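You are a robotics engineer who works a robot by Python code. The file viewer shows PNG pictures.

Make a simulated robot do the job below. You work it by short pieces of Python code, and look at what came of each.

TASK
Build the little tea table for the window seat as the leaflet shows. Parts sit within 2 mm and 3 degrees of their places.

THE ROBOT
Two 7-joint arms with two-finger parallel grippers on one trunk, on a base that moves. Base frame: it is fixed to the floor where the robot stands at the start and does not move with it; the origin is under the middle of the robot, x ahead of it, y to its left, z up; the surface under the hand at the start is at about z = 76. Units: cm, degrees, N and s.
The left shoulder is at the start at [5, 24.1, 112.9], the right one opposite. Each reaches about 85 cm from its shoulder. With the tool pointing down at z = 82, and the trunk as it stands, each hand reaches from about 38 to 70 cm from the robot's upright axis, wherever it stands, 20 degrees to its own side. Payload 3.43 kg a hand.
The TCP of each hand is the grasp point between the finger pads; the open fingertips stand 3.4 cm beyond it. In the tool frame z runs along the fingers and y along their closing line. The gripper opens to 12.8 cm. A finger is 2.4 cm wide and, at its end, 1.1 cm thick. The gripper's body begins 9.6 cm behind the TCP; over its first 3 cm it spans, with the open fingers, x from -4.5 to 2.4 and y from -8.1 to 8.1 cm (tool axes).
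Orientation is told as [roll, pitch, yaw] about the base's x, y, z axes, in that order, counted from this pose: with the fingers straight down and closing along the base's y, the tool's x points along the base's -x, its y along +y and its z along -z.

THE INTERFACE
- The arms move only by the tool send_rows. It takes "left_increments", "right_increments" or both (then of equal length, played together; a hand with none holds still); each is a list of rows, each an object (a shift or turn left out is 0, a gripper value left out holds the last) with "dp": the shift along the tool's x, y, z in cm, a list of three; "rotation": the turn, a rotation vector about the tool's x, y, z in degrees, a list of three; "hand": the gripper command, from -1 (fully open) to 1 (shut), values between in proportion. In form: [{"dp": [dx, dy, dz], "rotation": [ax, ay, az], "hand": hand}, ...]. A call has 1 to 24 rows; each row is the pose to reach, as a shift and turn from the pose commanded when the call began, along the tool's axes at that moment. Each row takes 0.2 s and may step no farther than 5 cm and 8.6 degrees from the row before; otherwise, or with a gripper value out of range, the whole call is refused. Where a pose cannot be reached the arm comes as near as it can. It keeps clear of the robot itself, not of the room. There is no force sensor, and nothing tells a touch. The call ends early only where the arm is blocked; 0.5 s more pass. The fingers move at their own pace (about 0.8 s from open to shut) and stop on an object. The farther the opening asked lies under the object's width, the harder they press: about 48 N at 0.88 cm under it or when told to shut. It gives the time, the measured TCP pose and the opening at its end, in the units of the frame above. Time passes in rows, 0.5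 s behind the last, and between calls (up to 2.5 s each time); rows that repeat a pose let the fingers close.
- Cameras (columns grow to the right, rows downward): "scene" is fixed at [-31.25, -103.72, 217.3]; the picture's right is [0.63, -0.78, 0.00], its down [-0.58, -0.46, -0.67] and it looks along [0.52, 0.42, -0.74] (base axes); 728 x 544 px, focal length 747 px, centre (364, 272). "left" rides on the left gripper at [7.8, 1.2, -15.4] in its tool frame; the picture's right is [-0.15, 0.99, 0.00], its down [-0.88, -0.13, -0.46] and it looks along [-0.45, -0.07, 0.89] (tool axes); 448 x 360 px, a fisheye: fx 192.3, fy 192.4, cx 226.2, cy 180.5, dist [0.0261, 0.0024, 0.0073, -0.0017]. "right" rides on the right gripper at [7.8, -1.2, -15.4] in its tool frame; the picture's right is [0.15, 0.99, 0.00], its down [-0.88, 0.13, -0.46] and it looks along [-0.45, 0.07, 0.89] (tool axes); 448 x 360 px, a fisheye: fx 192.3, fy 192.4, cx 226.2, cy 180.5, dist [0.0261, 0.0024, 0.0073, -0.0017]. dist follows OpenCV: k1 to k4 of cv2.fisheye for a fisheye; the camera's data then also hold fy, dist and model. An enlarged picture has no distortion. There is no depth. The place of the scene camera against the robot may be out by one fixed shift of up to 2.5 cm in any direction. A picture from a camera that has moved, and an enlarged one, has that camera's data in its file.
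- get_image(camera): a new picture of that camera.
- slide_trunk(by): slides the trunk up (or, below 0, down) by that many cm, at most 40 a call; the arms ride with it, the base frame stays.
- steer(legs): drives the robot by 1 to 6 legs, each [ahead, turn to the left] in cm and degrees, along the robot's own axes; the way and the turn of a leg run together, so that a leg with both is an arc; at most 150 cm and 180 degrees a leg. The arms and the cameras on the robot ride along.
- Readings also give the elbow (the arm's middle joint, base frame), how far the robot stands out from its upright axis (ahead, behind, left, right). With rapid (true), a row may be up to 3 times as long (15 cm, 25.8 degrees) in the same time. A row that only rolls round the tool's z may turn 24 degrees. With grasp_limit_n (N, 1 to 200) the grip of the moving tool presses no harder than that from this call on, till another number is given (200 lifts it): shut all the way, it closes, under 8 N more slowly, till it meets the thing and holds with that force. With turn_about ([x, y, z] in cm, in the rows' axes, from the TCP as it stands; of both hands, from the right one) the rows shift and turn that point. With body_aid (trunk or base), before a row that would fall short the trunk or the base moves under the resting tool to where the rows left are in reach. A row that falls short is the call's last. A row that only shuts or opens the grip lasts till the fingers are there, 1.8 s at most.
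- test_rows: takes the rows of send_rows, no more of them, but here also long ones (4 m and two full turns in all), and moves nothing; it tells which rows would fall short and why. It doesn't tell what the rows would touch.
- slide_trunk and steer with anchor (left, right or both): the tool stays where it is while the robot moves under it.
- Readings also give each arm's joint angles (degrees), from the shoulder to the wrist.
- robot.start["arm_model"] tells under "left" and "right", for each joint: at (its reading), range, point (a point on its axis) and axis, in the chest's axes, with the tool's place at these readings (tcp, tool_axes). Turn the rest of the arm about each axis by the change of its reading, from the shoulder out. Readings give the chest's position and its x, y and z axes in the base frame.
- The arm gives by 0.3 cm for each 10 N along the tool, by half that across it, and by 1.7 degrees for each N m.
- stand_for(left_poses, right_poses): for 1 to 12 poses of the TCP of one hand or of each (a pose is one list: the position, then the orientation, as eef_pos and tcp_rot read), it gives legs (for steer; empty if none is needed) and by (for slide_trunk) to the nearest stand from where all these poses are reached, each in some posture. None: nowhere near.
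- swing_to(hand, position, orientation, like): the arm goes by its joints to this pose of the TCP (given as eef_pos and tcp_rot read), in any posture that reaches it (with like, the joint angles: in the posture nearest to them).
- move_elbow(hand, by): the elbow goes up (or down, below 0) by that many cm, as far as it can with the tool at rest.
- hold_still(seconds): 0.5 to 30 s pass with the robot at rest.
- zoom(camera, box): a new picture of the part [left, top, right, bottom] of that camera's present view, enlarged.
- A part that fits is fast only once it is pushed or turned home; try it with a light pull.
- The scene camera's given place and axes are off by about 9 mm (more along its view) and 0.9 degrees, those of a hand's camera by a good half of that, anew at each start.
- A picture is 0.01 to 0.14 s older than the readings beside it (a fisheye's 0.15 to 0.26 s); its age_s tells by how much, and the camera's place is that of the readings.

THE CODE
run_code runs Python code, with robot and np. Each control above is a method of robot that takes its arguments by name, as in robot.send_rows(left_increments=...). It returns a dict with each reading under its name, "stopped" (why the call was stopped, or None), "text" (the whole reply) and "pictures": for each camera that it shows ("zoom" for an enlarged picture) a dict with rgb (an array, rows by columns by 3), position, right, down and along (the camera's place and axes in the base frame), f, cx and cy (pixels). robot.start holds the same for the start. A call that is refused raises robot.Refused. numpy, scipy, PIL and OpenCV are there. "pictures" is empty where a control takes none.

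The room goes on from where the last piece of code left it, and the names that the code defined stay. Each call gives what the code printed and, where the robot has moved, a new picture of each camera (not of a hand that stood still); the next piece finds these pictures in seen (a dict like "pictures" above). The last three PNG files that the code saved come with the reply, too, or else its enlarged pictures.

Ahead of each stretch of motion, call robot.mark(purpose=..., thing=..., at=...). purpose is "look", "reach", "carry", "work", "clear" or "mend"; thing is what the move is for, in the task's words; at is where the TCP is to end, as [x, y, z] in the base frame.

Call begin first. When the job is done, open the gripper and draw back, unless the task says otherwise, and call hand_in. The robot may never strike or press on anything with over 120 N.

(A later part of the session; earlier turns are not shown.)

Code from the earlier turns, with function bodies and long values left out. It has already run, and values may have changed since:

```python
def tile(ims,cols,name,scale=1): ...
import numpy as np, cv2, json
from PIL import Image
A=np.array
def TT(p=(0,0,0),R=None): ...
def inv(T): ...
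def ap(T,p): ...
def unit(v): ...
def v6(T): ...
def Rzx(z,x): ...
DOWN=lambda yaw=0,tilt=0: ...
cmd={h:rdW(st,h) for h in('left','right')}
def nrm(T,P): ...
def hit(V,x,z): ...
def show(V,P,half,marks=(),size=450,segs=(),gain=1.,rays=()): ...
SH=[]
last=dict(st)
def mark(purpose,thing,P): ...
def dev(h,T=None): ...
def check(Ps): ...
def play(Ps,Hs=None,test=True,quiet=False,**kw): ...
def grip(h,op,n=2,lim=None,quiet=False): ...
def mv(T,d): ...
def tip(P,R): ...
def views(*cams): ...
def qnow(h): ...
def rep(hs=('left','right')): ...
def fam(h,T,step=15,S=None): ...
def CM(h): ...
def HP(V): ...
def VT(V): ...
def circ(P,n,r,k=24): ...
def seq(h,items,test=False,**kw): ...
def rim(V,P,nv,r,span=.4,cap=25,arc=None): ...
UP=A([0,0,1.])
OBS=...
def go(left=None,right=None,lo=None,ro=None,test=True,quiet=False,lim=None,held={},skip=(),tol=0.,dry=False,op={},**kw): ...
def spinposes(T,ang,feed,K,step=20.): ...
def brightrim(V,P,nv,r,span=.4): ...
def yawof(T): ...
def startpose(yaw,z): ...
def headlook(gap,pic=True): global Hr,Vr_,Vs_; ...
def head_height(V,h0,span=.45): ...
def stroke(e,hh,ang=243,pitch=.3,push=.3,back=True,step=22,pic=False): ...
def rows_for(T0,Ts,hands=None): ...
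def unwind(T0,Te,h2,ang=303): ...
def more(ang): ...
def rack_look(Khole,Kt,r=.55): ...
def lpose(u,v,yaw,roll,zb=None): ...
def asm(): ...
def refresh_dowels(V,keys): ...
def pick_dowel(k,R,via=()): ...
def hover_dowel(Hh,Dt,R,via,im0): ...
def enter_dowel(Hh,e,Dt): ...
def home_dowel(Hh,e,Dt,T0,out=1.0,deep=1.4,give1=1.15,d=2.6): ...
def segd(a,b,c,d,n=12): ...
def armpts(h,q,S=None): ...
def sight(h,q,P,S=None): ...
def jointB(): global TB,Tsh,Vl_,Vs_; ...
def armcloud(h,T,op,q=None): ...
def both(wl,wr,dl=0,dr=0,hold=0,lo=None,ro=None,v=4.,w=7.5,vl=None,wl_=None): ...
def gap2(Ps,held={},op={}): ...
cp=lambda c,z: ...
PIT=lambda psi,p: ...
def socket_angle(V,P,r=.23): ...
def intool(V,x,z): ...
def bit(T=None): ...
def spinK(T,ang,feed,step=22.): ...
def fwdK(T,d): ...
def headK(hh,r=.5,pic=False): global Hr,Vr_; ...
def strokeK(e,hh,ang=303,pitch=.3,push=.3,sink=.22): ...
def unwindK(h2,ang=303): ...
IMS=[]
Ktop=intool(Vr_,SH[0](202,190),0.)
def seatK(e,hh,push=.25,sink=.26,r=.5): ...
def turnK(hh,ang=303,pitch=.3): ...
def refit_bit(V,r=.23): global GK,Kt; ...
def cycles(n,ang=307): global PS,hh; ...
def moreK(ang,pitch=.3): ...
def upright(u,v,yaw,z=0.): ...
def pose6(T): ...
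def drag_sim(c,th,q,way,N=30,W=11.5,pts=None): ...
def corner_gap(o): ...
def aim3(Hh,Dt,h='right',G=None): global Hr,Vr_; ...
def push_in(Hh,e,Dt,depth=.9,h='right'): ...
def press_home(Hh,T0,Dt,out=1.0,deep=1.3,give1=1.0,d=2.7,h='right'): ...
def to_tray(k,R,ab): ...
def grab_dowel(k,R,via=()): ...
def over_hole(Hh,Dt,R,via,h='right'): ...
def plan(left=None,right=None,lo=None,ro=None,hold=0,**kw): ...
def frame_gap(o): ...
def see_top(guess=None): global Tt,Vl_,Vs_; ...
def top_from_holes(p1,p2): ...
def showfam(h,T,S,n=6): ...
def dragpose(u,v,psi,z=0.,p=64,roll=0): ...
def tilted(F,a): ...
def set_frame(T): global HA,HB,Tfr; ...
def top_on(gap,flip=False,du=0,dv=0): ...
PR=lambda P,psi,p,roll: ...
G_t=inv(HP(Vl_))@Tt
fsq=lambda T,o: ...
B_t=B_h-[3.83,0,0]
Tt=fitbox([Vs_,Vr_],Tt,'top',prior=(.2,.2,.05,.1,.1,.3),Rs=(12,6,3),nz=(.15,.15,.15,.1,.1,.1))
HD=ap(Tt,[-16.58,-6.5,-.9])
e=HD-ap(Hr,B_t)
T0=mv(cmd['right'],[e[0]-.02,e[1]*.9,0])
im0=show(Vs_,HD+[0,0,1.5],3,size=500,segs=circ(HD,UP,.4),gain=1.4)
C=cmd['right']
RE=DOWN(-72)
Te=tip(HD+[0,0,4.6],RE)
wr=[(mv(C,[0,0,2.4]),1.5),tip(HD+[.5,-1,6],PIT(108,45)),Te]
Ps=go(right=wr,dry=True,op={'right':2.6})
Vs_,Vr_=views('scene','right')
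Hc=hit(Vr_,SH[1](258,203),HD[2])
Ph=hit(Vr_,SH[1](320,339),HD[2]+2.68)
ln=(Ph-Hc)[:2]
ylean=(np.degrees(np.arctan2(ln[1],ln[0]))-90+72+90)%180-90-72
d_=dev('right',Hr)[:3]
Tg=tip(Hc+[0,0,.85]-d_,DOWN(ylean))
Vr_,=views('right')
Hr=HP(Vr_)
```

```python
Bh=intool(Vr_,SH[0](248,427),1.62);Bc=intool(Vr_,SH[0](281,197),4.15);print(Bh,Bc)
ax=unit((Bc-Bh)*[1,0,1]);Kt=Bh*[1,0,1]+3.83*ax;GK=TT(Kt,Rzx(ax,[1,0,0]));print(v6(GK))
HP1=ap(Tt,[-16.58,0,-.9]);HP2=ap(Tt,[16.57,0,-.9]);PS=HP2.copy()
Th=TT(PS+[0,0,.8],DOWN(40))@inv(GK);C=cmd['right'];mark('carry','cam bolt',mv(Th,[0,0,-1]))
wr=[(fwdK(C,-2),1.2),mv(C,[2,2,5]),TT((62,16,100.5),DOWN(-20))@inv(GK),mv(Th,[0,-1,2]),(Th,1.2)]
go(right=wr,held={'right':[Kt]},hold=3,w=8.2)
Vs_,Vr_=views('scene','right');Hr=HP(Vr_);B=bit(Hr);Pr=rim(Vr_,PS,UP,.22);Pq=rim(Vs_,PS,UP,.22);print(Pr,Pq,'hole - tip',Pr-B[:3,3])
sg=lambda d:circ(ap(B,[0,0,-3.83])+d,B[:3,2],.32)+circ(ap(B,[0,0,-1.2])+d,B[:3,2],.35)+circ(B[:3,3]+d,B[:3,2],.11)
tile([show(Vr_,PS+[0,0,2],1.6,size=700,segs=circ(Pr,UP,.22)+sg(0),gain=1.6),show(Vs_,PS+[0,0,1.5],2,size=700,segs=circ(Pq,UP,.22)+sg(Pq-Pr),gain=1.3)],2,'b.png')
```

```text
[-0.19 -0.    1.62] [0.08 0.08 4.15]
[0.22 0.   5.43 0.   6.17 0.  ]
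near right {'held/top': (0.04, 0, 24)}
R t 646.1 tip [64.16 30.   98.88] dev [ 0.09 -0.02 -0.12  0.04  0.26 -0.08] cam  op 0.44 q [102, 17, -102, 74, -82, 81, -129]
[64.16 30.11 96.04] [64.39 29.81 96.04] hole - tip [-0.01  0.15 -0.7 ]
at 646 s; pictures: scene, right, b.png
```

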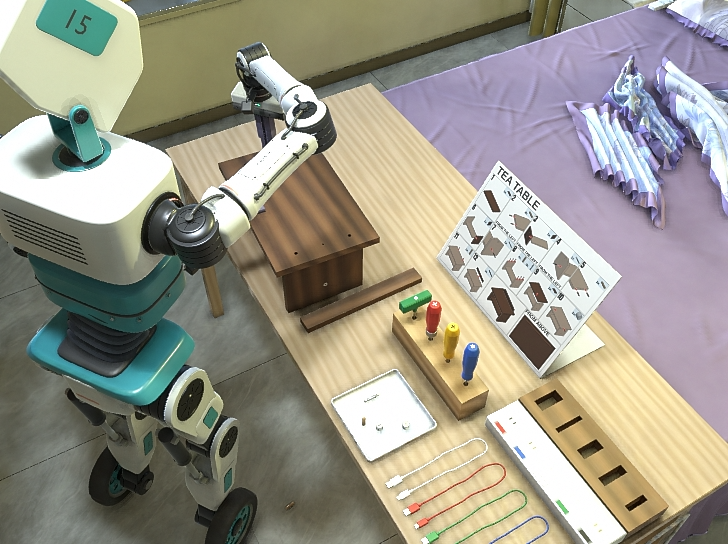

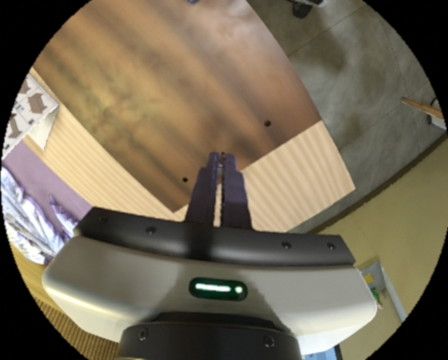

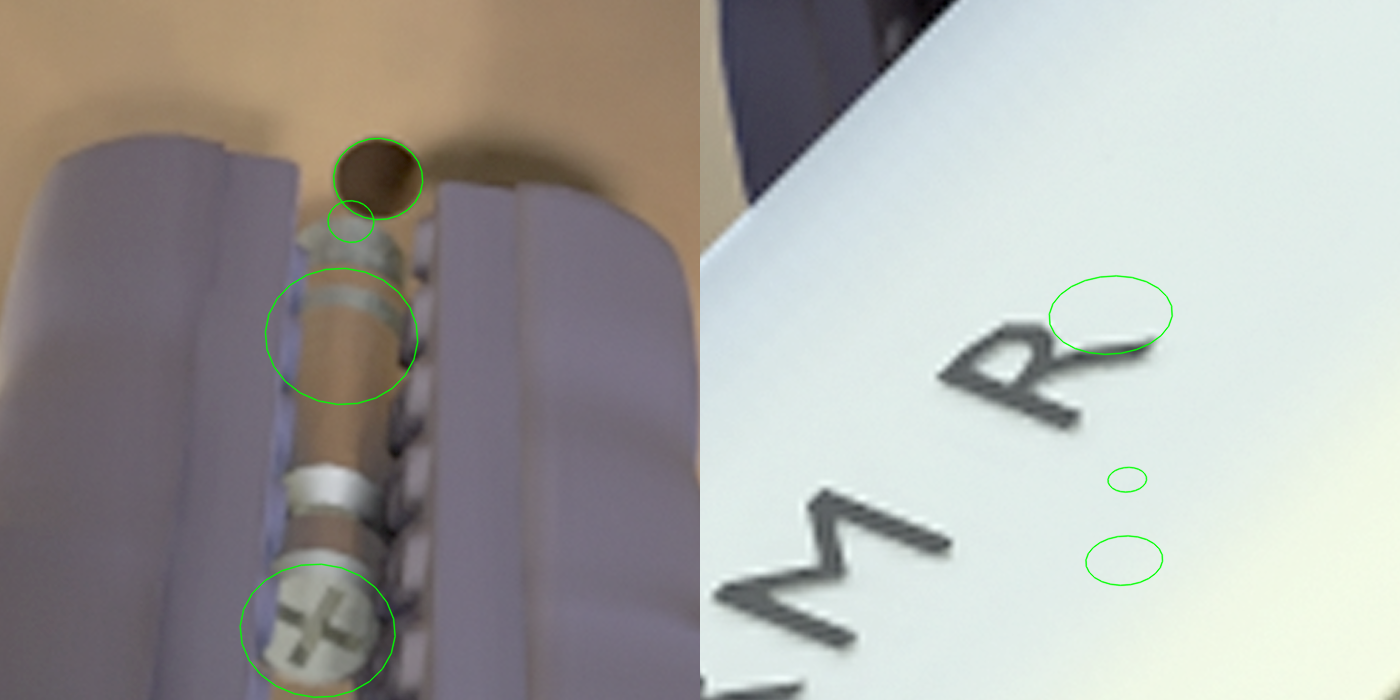

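```python
Kt=A([.14,0,5.44]);ax=unit(Kt-Bh*[1,0,1]);GK=TT(Kt,Rzx(ax,[1,0,0]));PS=Pr.copy();e=Pr-bit(Hr)[:3,3];print(e)
B=bit();T0=TT(B[:3,3]+[e[0]*.9,e[1]*.9,e[2]],DOWN(40))@inv(GK);mark('work','cam bolt',mv(T0,[0,0,-1.1]));d0=dev('right',Hr)
seq('right',[(mv(T0,[0,0,.3]),2,None),(mv(T0,[0,0,-.6]),4,None),(None,1,None)],quiet=True)
def boltlook():
    global Vr_,Hr,Vs_
    Vs_,Vr_=views('scene','right');Hr=HP(Vr_);B=bit(Hr);print('tip from hole',B[:3,3]-PS,'dev',dev('right',Hr),'op',last['right_opening'],'q7',qnow('right')[6])
    IMS.append(show(Vr_,ap(B,[0,0,-2]),1.6,size=500,segs=circ(PS,UP,.22)+circ(ap(B,[0,0,-3.83]),B[:3,2],.27)+circ(ap(B,[0,0,-1.2]),B[:3,2],.35),gain=1.6))
IMS.clear();boltlook();tile(IMS,2,'b.png')
```

```text
[-0.07  0.1  -0.7 ]
tip from hole [-0.08 -0.12 -0.24] dev [-0.04 -0.18  0.26  0.36  0.25  0.04] op 0.44 q7 -129.4
at 648 s; pictures: scene, right, b.png
```

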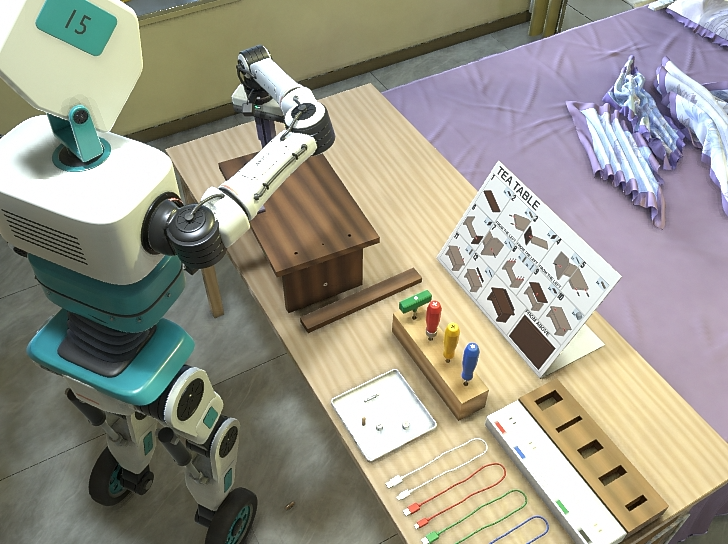

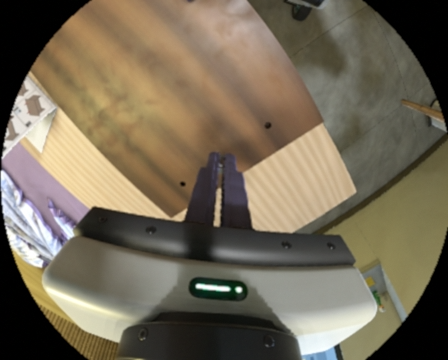

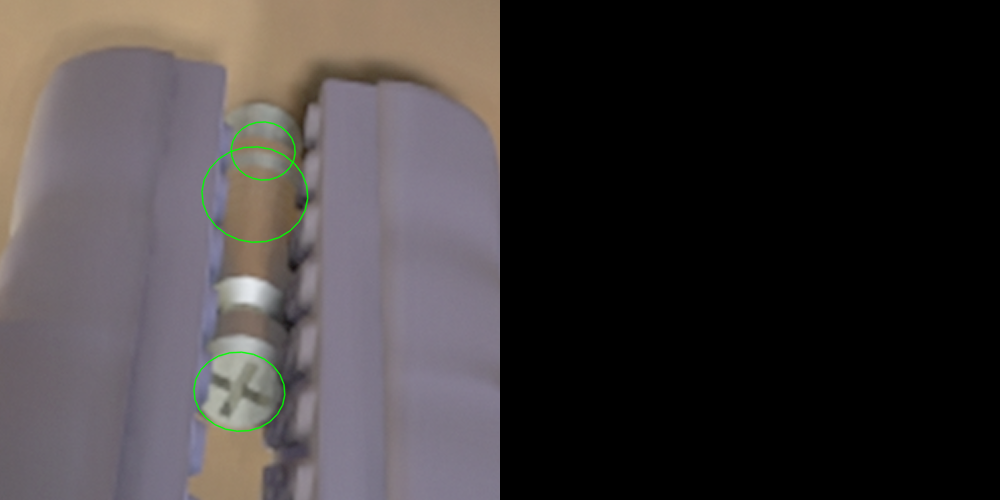

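```python
def pilot_from_dowelholes(V,x):
    c=[rim(V,ap(Tt,[x,y,-.9]),UP,.4,span=.5) for y in(6.5,-6.5)];C=VT(V)[:3,3];k=13/np.linalg.norm(c[0]-c[1]);m=(c[0]+c[1])/2
    return m,C+k*(m-C),float(rim.sc)
m,m2,sc=pilot_from_dowelholes(Vr_,16.57);B=bit(Hr);print(m-B[:3,3],m2-B[:3,3],sc)
```

```text
[0.   0.01 0.24] [0.04 0.04 0.14] 0.752181887626648
at 648 s; pictures: none, as the robot has not moved
```

```python
def boltturn(ang,x,pitch=.3):
    P=spinK(cmd['right'],ang,pitch*ang/360,20);play({'right':P+[P[-1]]*2},rapid=True,quiet=True);boltlook()
    m,m2,sc=pilot_from_dowelholes(Vr_,x);B=bit(Hr);print('  hole - tip by the dowel holes',m-B[:3,3],m2-B[:3,3],round(sc,2))
IMS.clear();boltturn(285,16.57)
IMS.append(show(Vs_,PS+[0,0,1],2,size=500,segs=circ(PS,UP,.22),gain=1.3));IMS.append(show(views('left')[0],PS+[0,0,1],3,size=500,gain=1.3));tile(IMS,3,'b.png')
```

```text
tip from hole [ 0.08 -0.18 -0.5 ] dev [ 0.11 -0.24  0.24  0.31  0.17  0.  ] op 0.44 q7 144.2
  hole - tip by the dowel holes [-0.01 -0.    0.5 ] [-0.04  0.05  0.37] 0.83
at 651 s; pictures: scene, right, b.png
```

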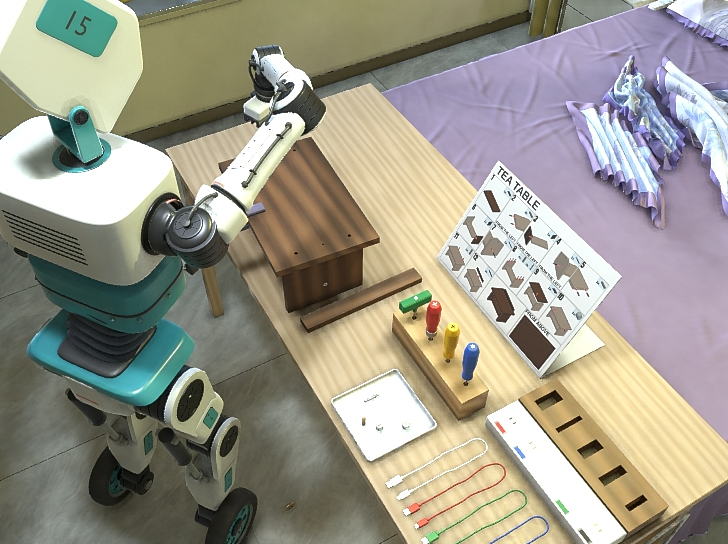

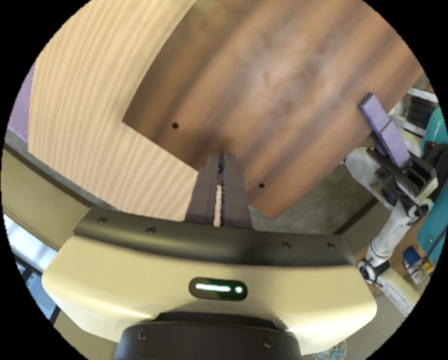

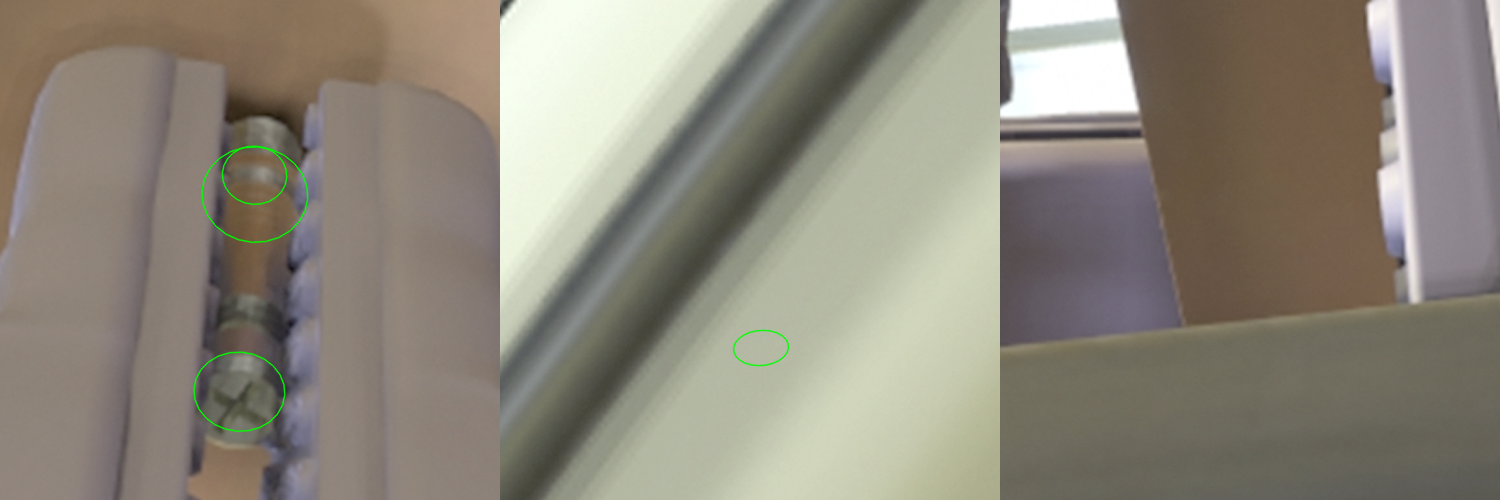

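```python
Vs_,Vr_=views('scene','right');Hr=HP(Vr_);B=bit(Hr);m,m2,sc=pilot_from_dowelholes(Vr_,16.57)
tile([show(Vr_,ap(B,[0,0,-.9]),.8,size=700,gain=2.2),show(Vr_,ap(B,[0,0,-.9]),.8,size=700,gain=2.2,segs=circ(m,UP,.22)+circ(m+[0,0,.6],UP,.35))],2,'b.png')
print([round(float(sight('right',q,PS+[0,0,.5])),1) for q in [qnow('right')]]);Q=fam('right',cmd['right'],10);Q=Q[np.linalg.norm(Q[:,:7]-qnow('right'),axis=1)<90]
for q in Q:print(q.round(0),round(float(sight('right',q,PS+[0,0,.5])),1))
```

```text
[-5.7]
[ 121.    1. -147.   68.  -28.   59.  132.   32.  -24.   15.    0.] -1.4
[ 118.    6. -138.   68.  -39.   62.  138.   33.  -26.   13.    9.] -3.0
[ 114.   10. -130.   68.  -50.   66.  142.   34.  -28.   11.   17.] -4.6
[ 109.   13. -120.   68.  -59.   71.  146.   34.  -29.    9.   26.] -6.0
[ 104.   15. -111.   68.  -68.   76.  148.   35.  -30.    7.   24.] -5.8
[  99.   17. -101.   68.  -77.   81.  150.   35.  -31.    4.   22.] -4.5
[ 93.  17. -91.  68. -85.  87. 151.  35. -31.   2.  21.] -3.5
[ 87.  17. -81.  68. -93.  92. 151.  35. -31.  -1.  21.] -2.4
[  82.   15.  -71.   68. -102.   98.  150.   35.  -31.   -4.   17.] -1.4
at 651 s; pictures: b.png
```

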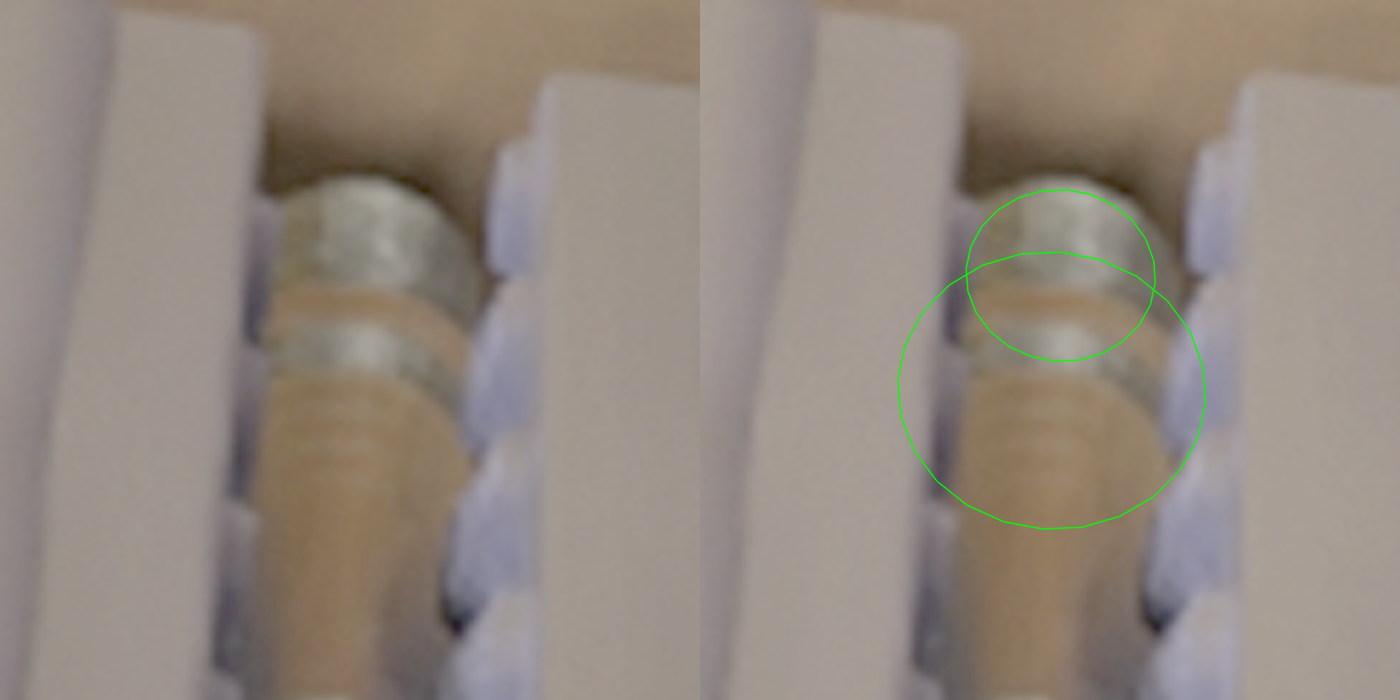

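```python
T=mv(cmd['right'],[-.05,.12,.36+.25]);seq('right',[(T,3,None),(None,1,None)],quiet=True)
IMS.clear();boltlook();m,m2,sc=pilot_from_dowelholes(Vr_,16.57);B=bit(Hr);print(m-B[:3,3],m2-B[:3,3])
tile([show(Vr_,ap(B,[0,0,-.9]),.8,size=700,gain=2.2,segs=circ(m,UP,.22))]+IMS,2,'b.png')
```

```text
tip from hole [ 0.06 -0.11 -0.35] dev [ 0.12 -0.26 -0.22 -0.1   0.11  0.04] op 0.44 q7 144.5
[-0.03  0.06  0.35] [-0.04  0.08  0.32]
at 652 s; pictures: scene, b.png
```

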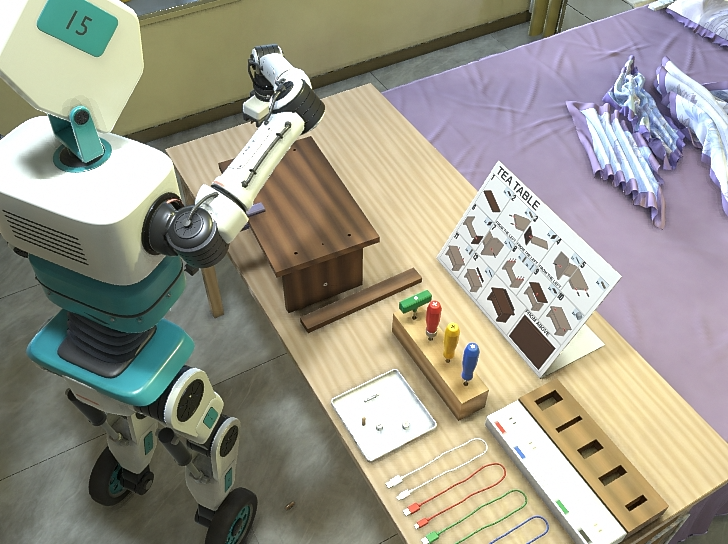

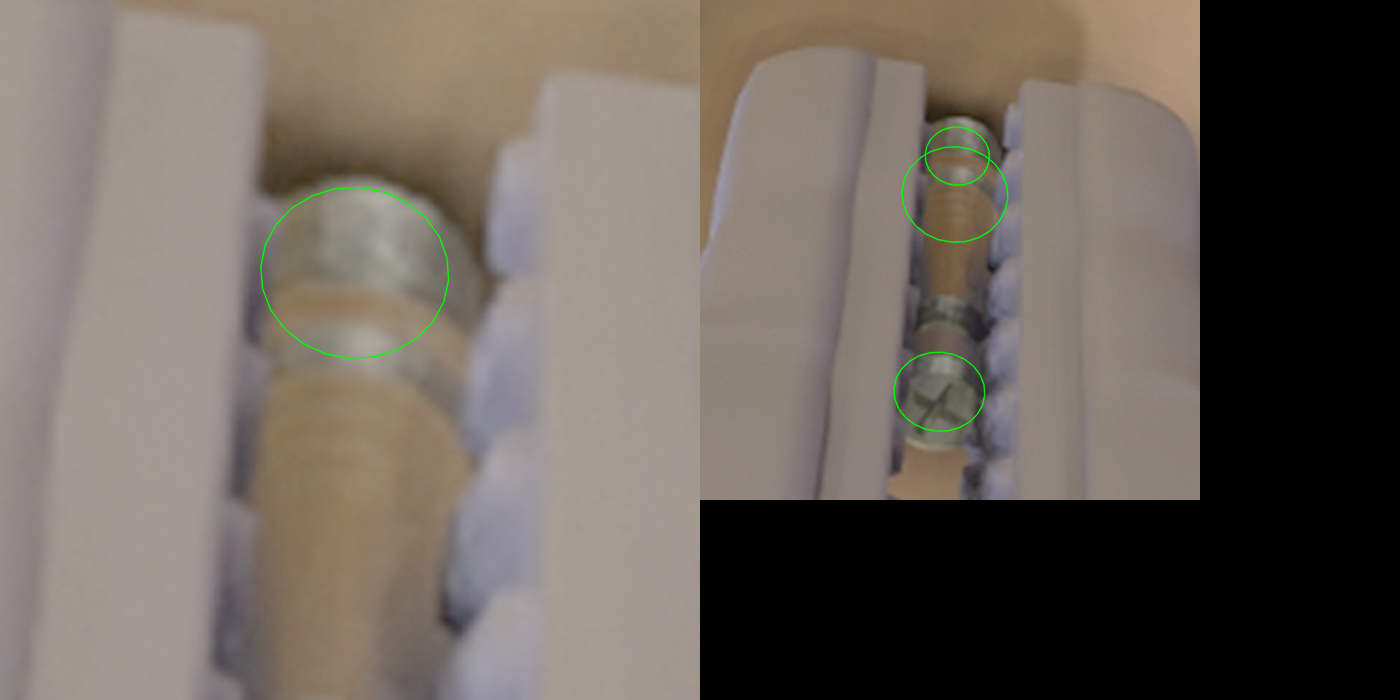

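View /workdir/runs/start0/leaflet.png

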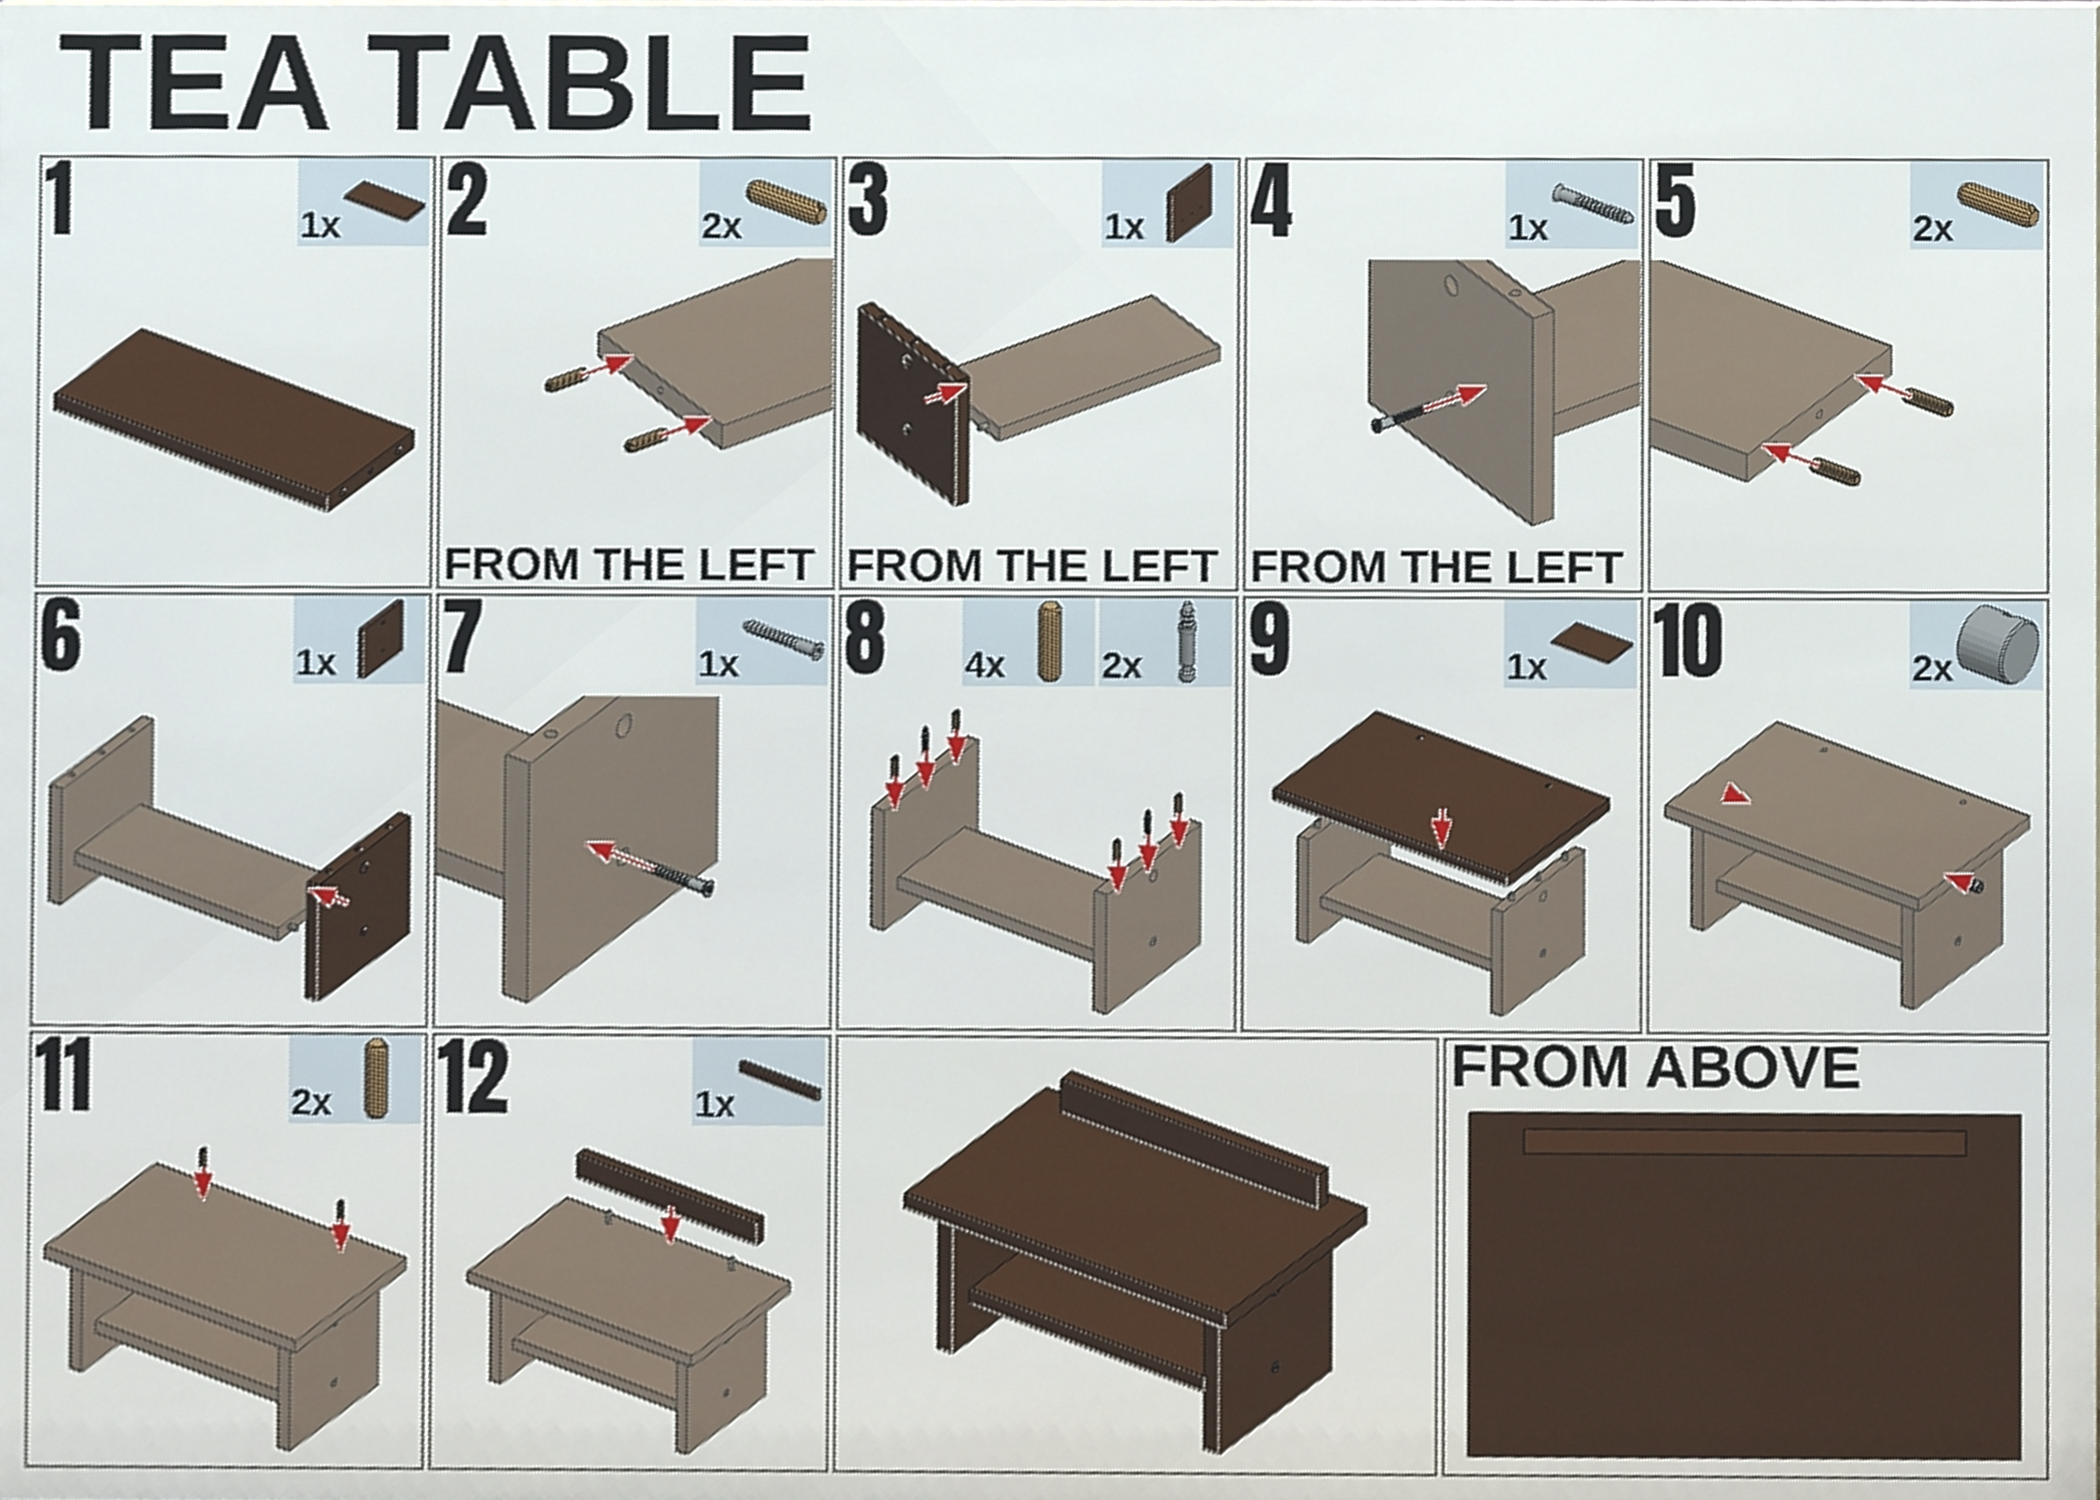

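```python
import inspect
src=open('lib.py').read()
print(src[46000:])
import types
names=[k for k,v in globals().items() if isinstance(v,types.FunctionType)]
print(names)
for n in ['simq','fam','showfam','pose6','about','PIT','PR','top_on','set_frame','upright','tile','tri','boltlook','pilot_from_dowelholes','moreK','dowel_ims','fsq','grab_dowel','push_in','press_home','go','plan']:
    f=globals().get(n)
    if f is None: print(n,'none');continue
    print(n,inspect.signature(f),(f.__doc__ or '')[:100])
print(list(OBS))
print('GK',GK,'Kt',Kt,'Ktop',Ktop,'PS',PS);print(HP1,HP2,HD,Tt,G_t);rep()
```

```text
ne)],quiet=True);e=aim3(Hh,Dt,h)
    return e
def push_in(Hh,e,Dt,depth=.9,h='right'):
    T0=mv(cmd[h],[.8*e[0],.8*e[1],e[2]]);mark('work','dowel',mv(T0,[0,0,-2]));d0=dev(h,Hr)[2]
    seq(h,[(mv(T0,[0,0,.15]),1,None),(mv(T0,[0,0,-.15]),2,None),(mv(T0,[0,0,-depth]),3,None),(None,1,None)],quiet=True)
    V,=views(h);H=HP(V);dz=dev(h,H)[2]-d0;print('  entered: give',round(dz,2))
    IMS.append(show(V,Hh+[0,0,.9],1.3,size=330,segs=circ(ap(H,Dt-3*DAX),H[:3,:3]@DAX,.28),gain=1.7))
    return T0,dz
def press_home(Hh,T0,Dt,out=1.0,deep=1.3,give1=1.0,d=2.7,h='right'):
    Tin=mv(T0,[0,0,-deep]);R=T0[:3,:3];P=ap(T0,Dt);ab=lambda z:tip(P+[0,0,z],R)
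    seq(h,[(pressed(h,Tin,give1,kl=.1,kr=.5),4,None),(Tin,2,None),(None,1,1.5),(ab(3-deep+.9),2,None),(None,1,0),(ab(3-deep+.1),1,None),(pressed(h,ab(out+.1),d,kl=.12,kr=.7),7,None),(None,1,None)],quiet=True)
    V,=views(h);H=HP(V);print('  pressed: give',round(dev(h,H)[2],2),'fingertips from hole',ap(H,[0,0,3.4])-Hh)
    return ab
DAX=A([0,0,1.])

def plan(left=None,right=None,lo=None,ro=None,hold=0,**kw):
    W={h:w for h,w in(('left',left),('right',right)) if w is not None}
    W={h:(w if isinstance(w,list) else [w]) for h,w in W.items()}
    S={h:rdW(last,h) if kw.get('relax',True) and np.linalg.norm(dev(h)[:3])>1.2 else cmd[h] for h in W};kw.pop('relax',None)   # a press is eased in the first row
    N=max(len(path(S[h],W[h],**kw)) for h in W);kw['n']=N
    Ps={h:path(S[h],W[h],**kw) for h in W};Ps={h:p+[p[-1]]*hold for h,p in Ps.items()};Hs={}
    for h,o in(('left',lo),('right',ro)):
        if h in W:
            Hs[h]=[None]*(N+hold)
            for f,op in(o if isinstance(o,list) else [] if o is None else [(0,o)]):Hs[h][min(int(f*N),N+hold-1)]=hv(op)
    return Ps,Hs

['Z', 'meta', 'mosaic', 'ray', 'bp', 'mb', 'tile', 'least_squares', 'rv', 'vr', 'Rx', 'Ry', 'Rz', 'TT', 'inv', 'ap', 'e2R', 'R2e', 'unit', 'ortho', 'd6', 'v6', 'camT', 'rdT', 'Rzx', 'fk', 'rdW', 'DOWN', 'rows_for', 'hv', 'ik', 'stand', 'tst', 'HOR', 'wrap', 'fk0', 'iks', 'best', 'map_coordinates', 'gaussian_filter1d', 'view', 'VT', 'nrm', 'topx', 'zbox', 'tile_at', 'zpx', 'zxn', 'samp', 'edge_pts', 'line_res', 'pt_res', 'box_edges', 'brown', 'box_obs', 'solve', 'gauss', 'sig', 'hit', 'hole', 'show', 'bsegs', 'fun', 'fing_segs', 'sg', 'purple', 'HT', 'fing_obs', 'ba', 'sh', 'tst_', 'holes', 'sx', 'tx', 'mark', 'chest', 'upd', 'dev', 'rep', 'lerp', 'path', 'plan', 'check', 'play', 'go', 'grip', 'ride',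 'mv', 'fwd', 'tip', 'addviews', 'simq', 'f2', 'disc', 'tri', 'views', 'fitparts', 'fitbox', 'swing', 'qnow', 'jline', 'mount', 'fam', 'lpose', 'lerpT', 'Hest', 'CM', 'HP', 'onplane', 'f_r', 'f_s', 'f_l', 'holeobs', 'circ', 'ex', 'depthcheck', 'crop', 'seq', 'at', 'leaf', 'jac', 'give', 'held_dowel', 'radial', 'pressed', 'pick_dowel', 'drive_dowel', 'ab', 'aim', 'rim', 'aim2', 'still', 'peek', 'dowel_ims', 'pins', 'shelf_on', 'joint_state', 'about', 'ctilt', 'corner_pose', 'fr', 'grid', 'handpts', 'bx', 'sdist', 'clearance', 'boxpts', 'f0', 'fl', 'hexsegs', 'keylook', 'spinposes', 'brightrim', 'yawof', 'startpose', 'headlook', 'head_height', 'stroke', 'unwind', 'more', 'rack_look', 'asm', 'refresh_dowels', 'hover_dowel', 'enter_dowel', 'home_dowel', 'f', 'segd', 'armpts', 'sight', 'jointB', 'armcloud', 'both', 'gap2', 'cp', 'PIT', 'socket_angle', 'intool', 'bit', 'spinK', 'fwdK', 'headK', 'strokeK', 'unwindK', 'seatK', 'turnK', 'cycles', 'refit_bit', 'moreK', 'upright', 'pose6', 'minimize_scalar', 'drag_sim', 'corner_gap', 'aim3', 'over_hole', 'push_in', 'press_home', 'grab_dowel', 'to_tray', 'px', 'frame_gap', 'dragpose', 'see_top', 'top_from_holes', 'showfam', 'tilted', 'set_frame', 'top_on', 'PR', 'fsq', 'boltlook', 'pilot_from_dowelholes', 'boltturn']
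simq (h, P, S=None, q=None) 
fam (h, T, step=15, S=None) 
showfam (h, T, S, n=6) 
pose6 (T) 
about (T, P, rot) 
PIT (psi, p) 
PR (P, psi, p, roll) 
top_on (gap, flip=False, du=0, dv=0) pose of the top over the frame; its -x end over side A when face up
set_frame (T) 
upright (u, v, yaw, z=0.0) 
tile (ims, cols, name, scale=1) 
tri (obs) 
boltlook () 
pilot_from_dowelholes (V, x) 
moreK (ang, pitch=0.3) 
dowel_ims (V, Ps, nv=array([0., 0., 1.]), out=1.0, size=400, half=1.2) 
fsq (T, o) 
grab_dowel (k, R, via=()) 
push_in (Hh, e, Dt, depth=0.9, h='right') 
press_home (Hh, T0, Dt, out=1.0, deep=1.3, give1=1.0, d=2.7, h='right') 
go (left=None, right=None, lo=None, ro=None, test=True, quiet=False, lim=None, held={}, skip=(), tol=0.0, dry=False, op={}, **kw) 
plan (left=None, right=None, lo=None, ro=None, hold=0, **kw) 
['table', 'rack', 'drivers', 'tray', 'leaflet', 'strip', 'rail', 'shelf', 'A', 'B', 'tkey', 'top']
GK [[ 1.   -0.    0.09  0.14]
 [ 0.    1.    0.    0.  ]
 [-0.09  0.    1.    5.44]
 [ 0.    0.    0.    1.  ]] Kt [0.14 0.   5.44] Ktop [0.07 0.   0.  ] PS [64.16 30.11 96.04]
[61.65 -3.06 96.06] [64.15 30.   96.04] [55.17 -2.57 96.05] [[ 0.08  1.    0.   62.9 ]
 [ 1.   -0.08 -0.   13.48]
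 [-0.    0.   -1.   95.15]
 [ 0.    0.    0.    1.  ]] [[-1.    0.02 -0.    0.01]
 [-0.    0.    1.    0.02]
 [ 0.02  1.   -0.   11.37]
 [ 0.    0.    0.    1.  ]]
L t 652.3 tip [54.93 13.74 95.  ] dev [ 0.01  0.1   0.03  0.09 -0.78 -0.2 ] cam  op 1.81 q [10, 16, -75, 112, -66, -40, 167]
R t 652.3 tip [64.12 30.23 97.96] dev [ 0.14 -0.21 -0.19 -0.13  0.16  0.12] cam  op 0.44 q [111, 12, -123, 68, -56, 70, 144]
at 652 s; pictures: none, as the robot has not moved
```

```python
Vs,Vr,Vl=views('scene','right','left')
Image.fromarray(Vs['p']['rgb']).resize((1456,1088),Image.LANCZOS).save('s.png')
ims=[np.array(Image.fromarray(V['p']['rgb']).resize((672,540),Image.LANCZOS)) for V in (Vl,Vr)]
Image.fromarray(np.hstack(ims)).save('h.png')
im=[show(Vr,PS+[0,0,1],2,size=600,gain=1.6),show(Vl,PS+[0,0,1],3,size=600,gain=1.6)]
Image.fromarray(Vs['p']['rgb']).resize((1456,1088),Image.LANCZOS).save('s.png')
Image.fromarray(np.hstack(ims)).save('h.png')
tile(im,2,'b.png')
```

```text
at 652 s; pictures: s.png, h.png, b.png
```

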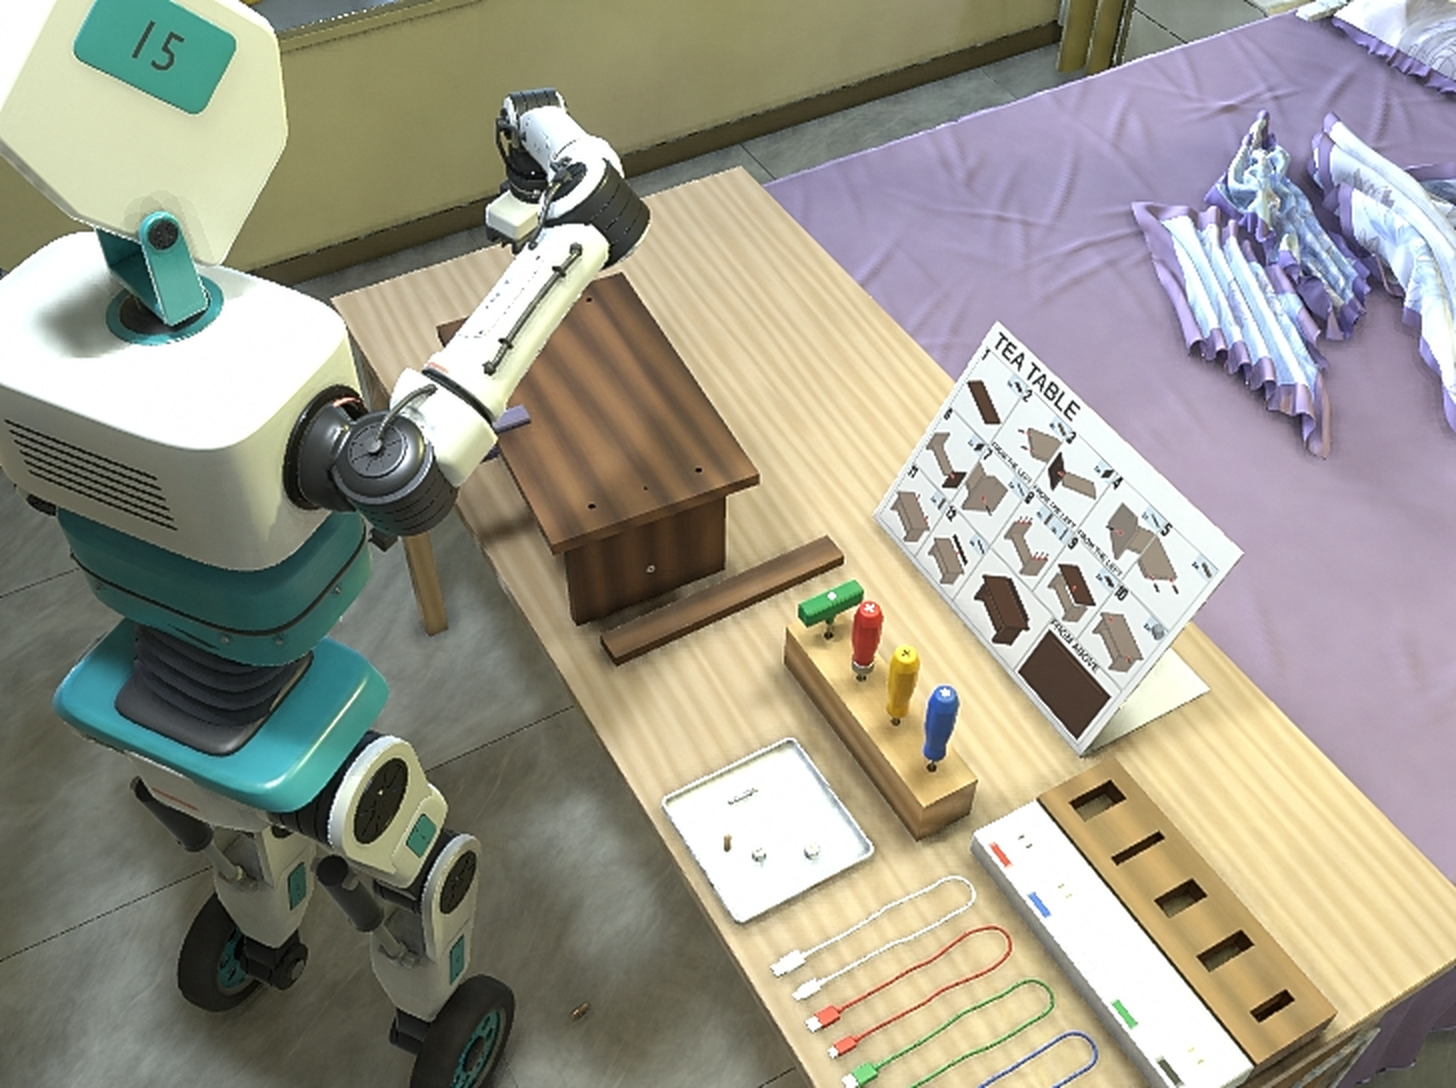

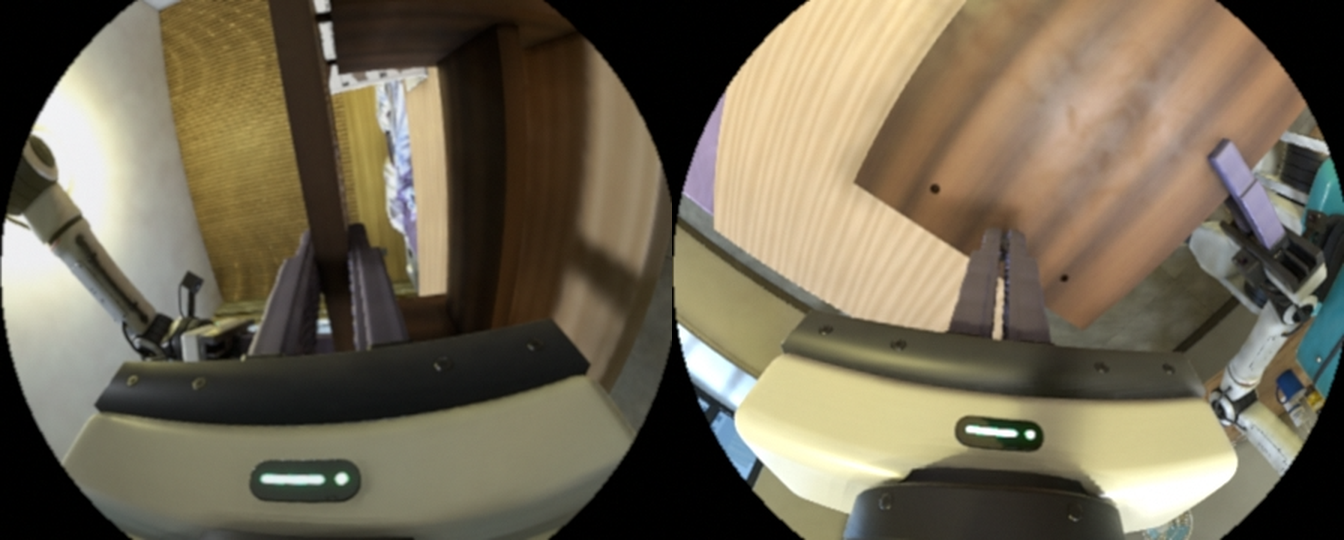

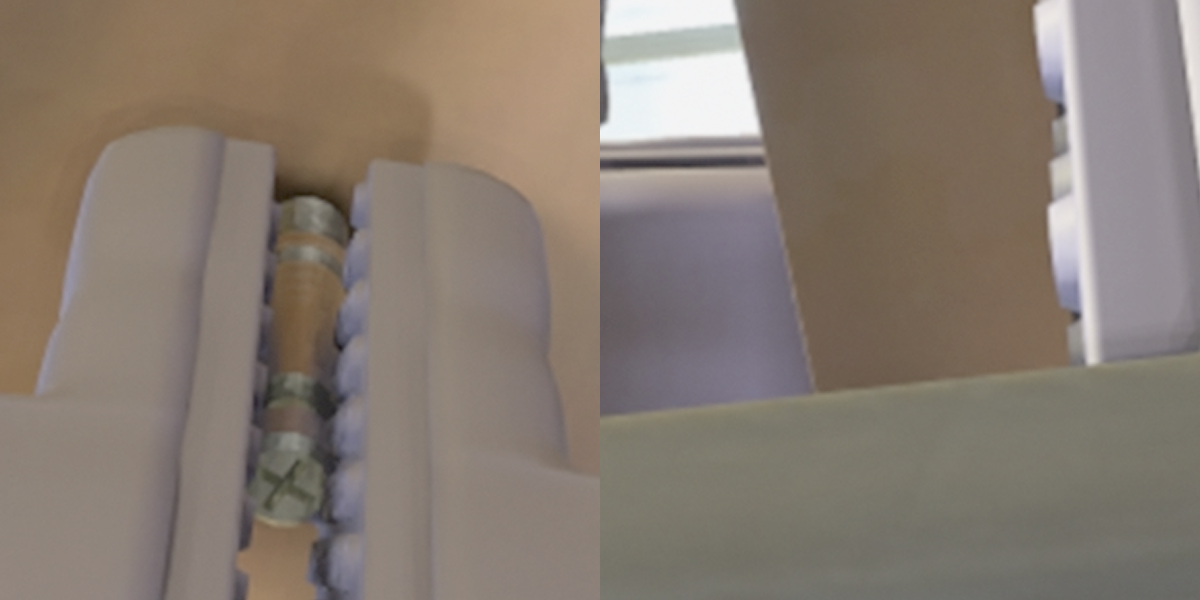

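```python
def board_in_tool(V,sx=1):
    Hs=[ap(Tt,[sx*16.57,s*6.5,-.9]) for s in(1,-1)];X=[nrm(VT(V),rim(V,P,UP,.4,span=.5)) for P in Hs]
    H=HP(V);n=H[:3,:3].T@UP;C=CM(V['cam']);D=[C[:3,:3]@[*x,1] for x in X];Q=[d/abs(d@n) for d in D];k=13/np.linalg.norm(Q[0]-Q[1])
    return C[:3,3]+k*(Q[0]+Q[1])/2
print(ap(Tt,[16.57,0,-.9]))
Vr,=views('right');b0_=board_in_tool(Vr);im0=show(Vr,ap(HP(Vr),[0,0,3]),1.8,size=450,gain=1.6);print(b0_,dev('right',HP(Vr)))
mark('work','cam bolt',mv(cmd['right'],[0,0,.4]))
seq('right',[(mv(cmd['right'],[0,0,.4]),2,None),(None,2,None)])
Vr,=views('right');b1_=board_in_tool(Vr);print(b1_,dev('right',HP(Vr)));rep()
tile([im0,show(Vr,ap(HP(Vr),[0,0,3]),1.8,size=450,gain=1.6)],2,'b.png')
```

```text
[64.15 30.   96.04]
[ 0.03 -0.    5.14] [ 0.12 -0.26 -0.22 -0.1   0.11  0.04]
R t 653.2 tip [64.12 30.23 98.36] dev [ 0.16 -0.15 -0.44 -0.13  0.16  0.02] cam  op 0.44 q [112, 12, -123, 68, -55, 70, 144]
[ 0.12 -0.01  5.18] [ 0.17 -0.16 -0.37 -0.15  0.2  -0.04]
L t 653.2 tip [54.93 13.74 95.  ] dev [ 0.    0.12  0.24  0.58 -1.11 -0.2 ] cam  op 1.81 q [11, 16, -75, 112, -67, -40, 167]
R t 653.2 tip [64.12 30.23 98.36] dev [ 0.16 -0.15 -0.44 -0.13  0.16  0.02] cam  op 0.44 q [112, 12, -123, 68, -55, 70, 144]
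at 653 s; pictures: scene, right, b.png
```

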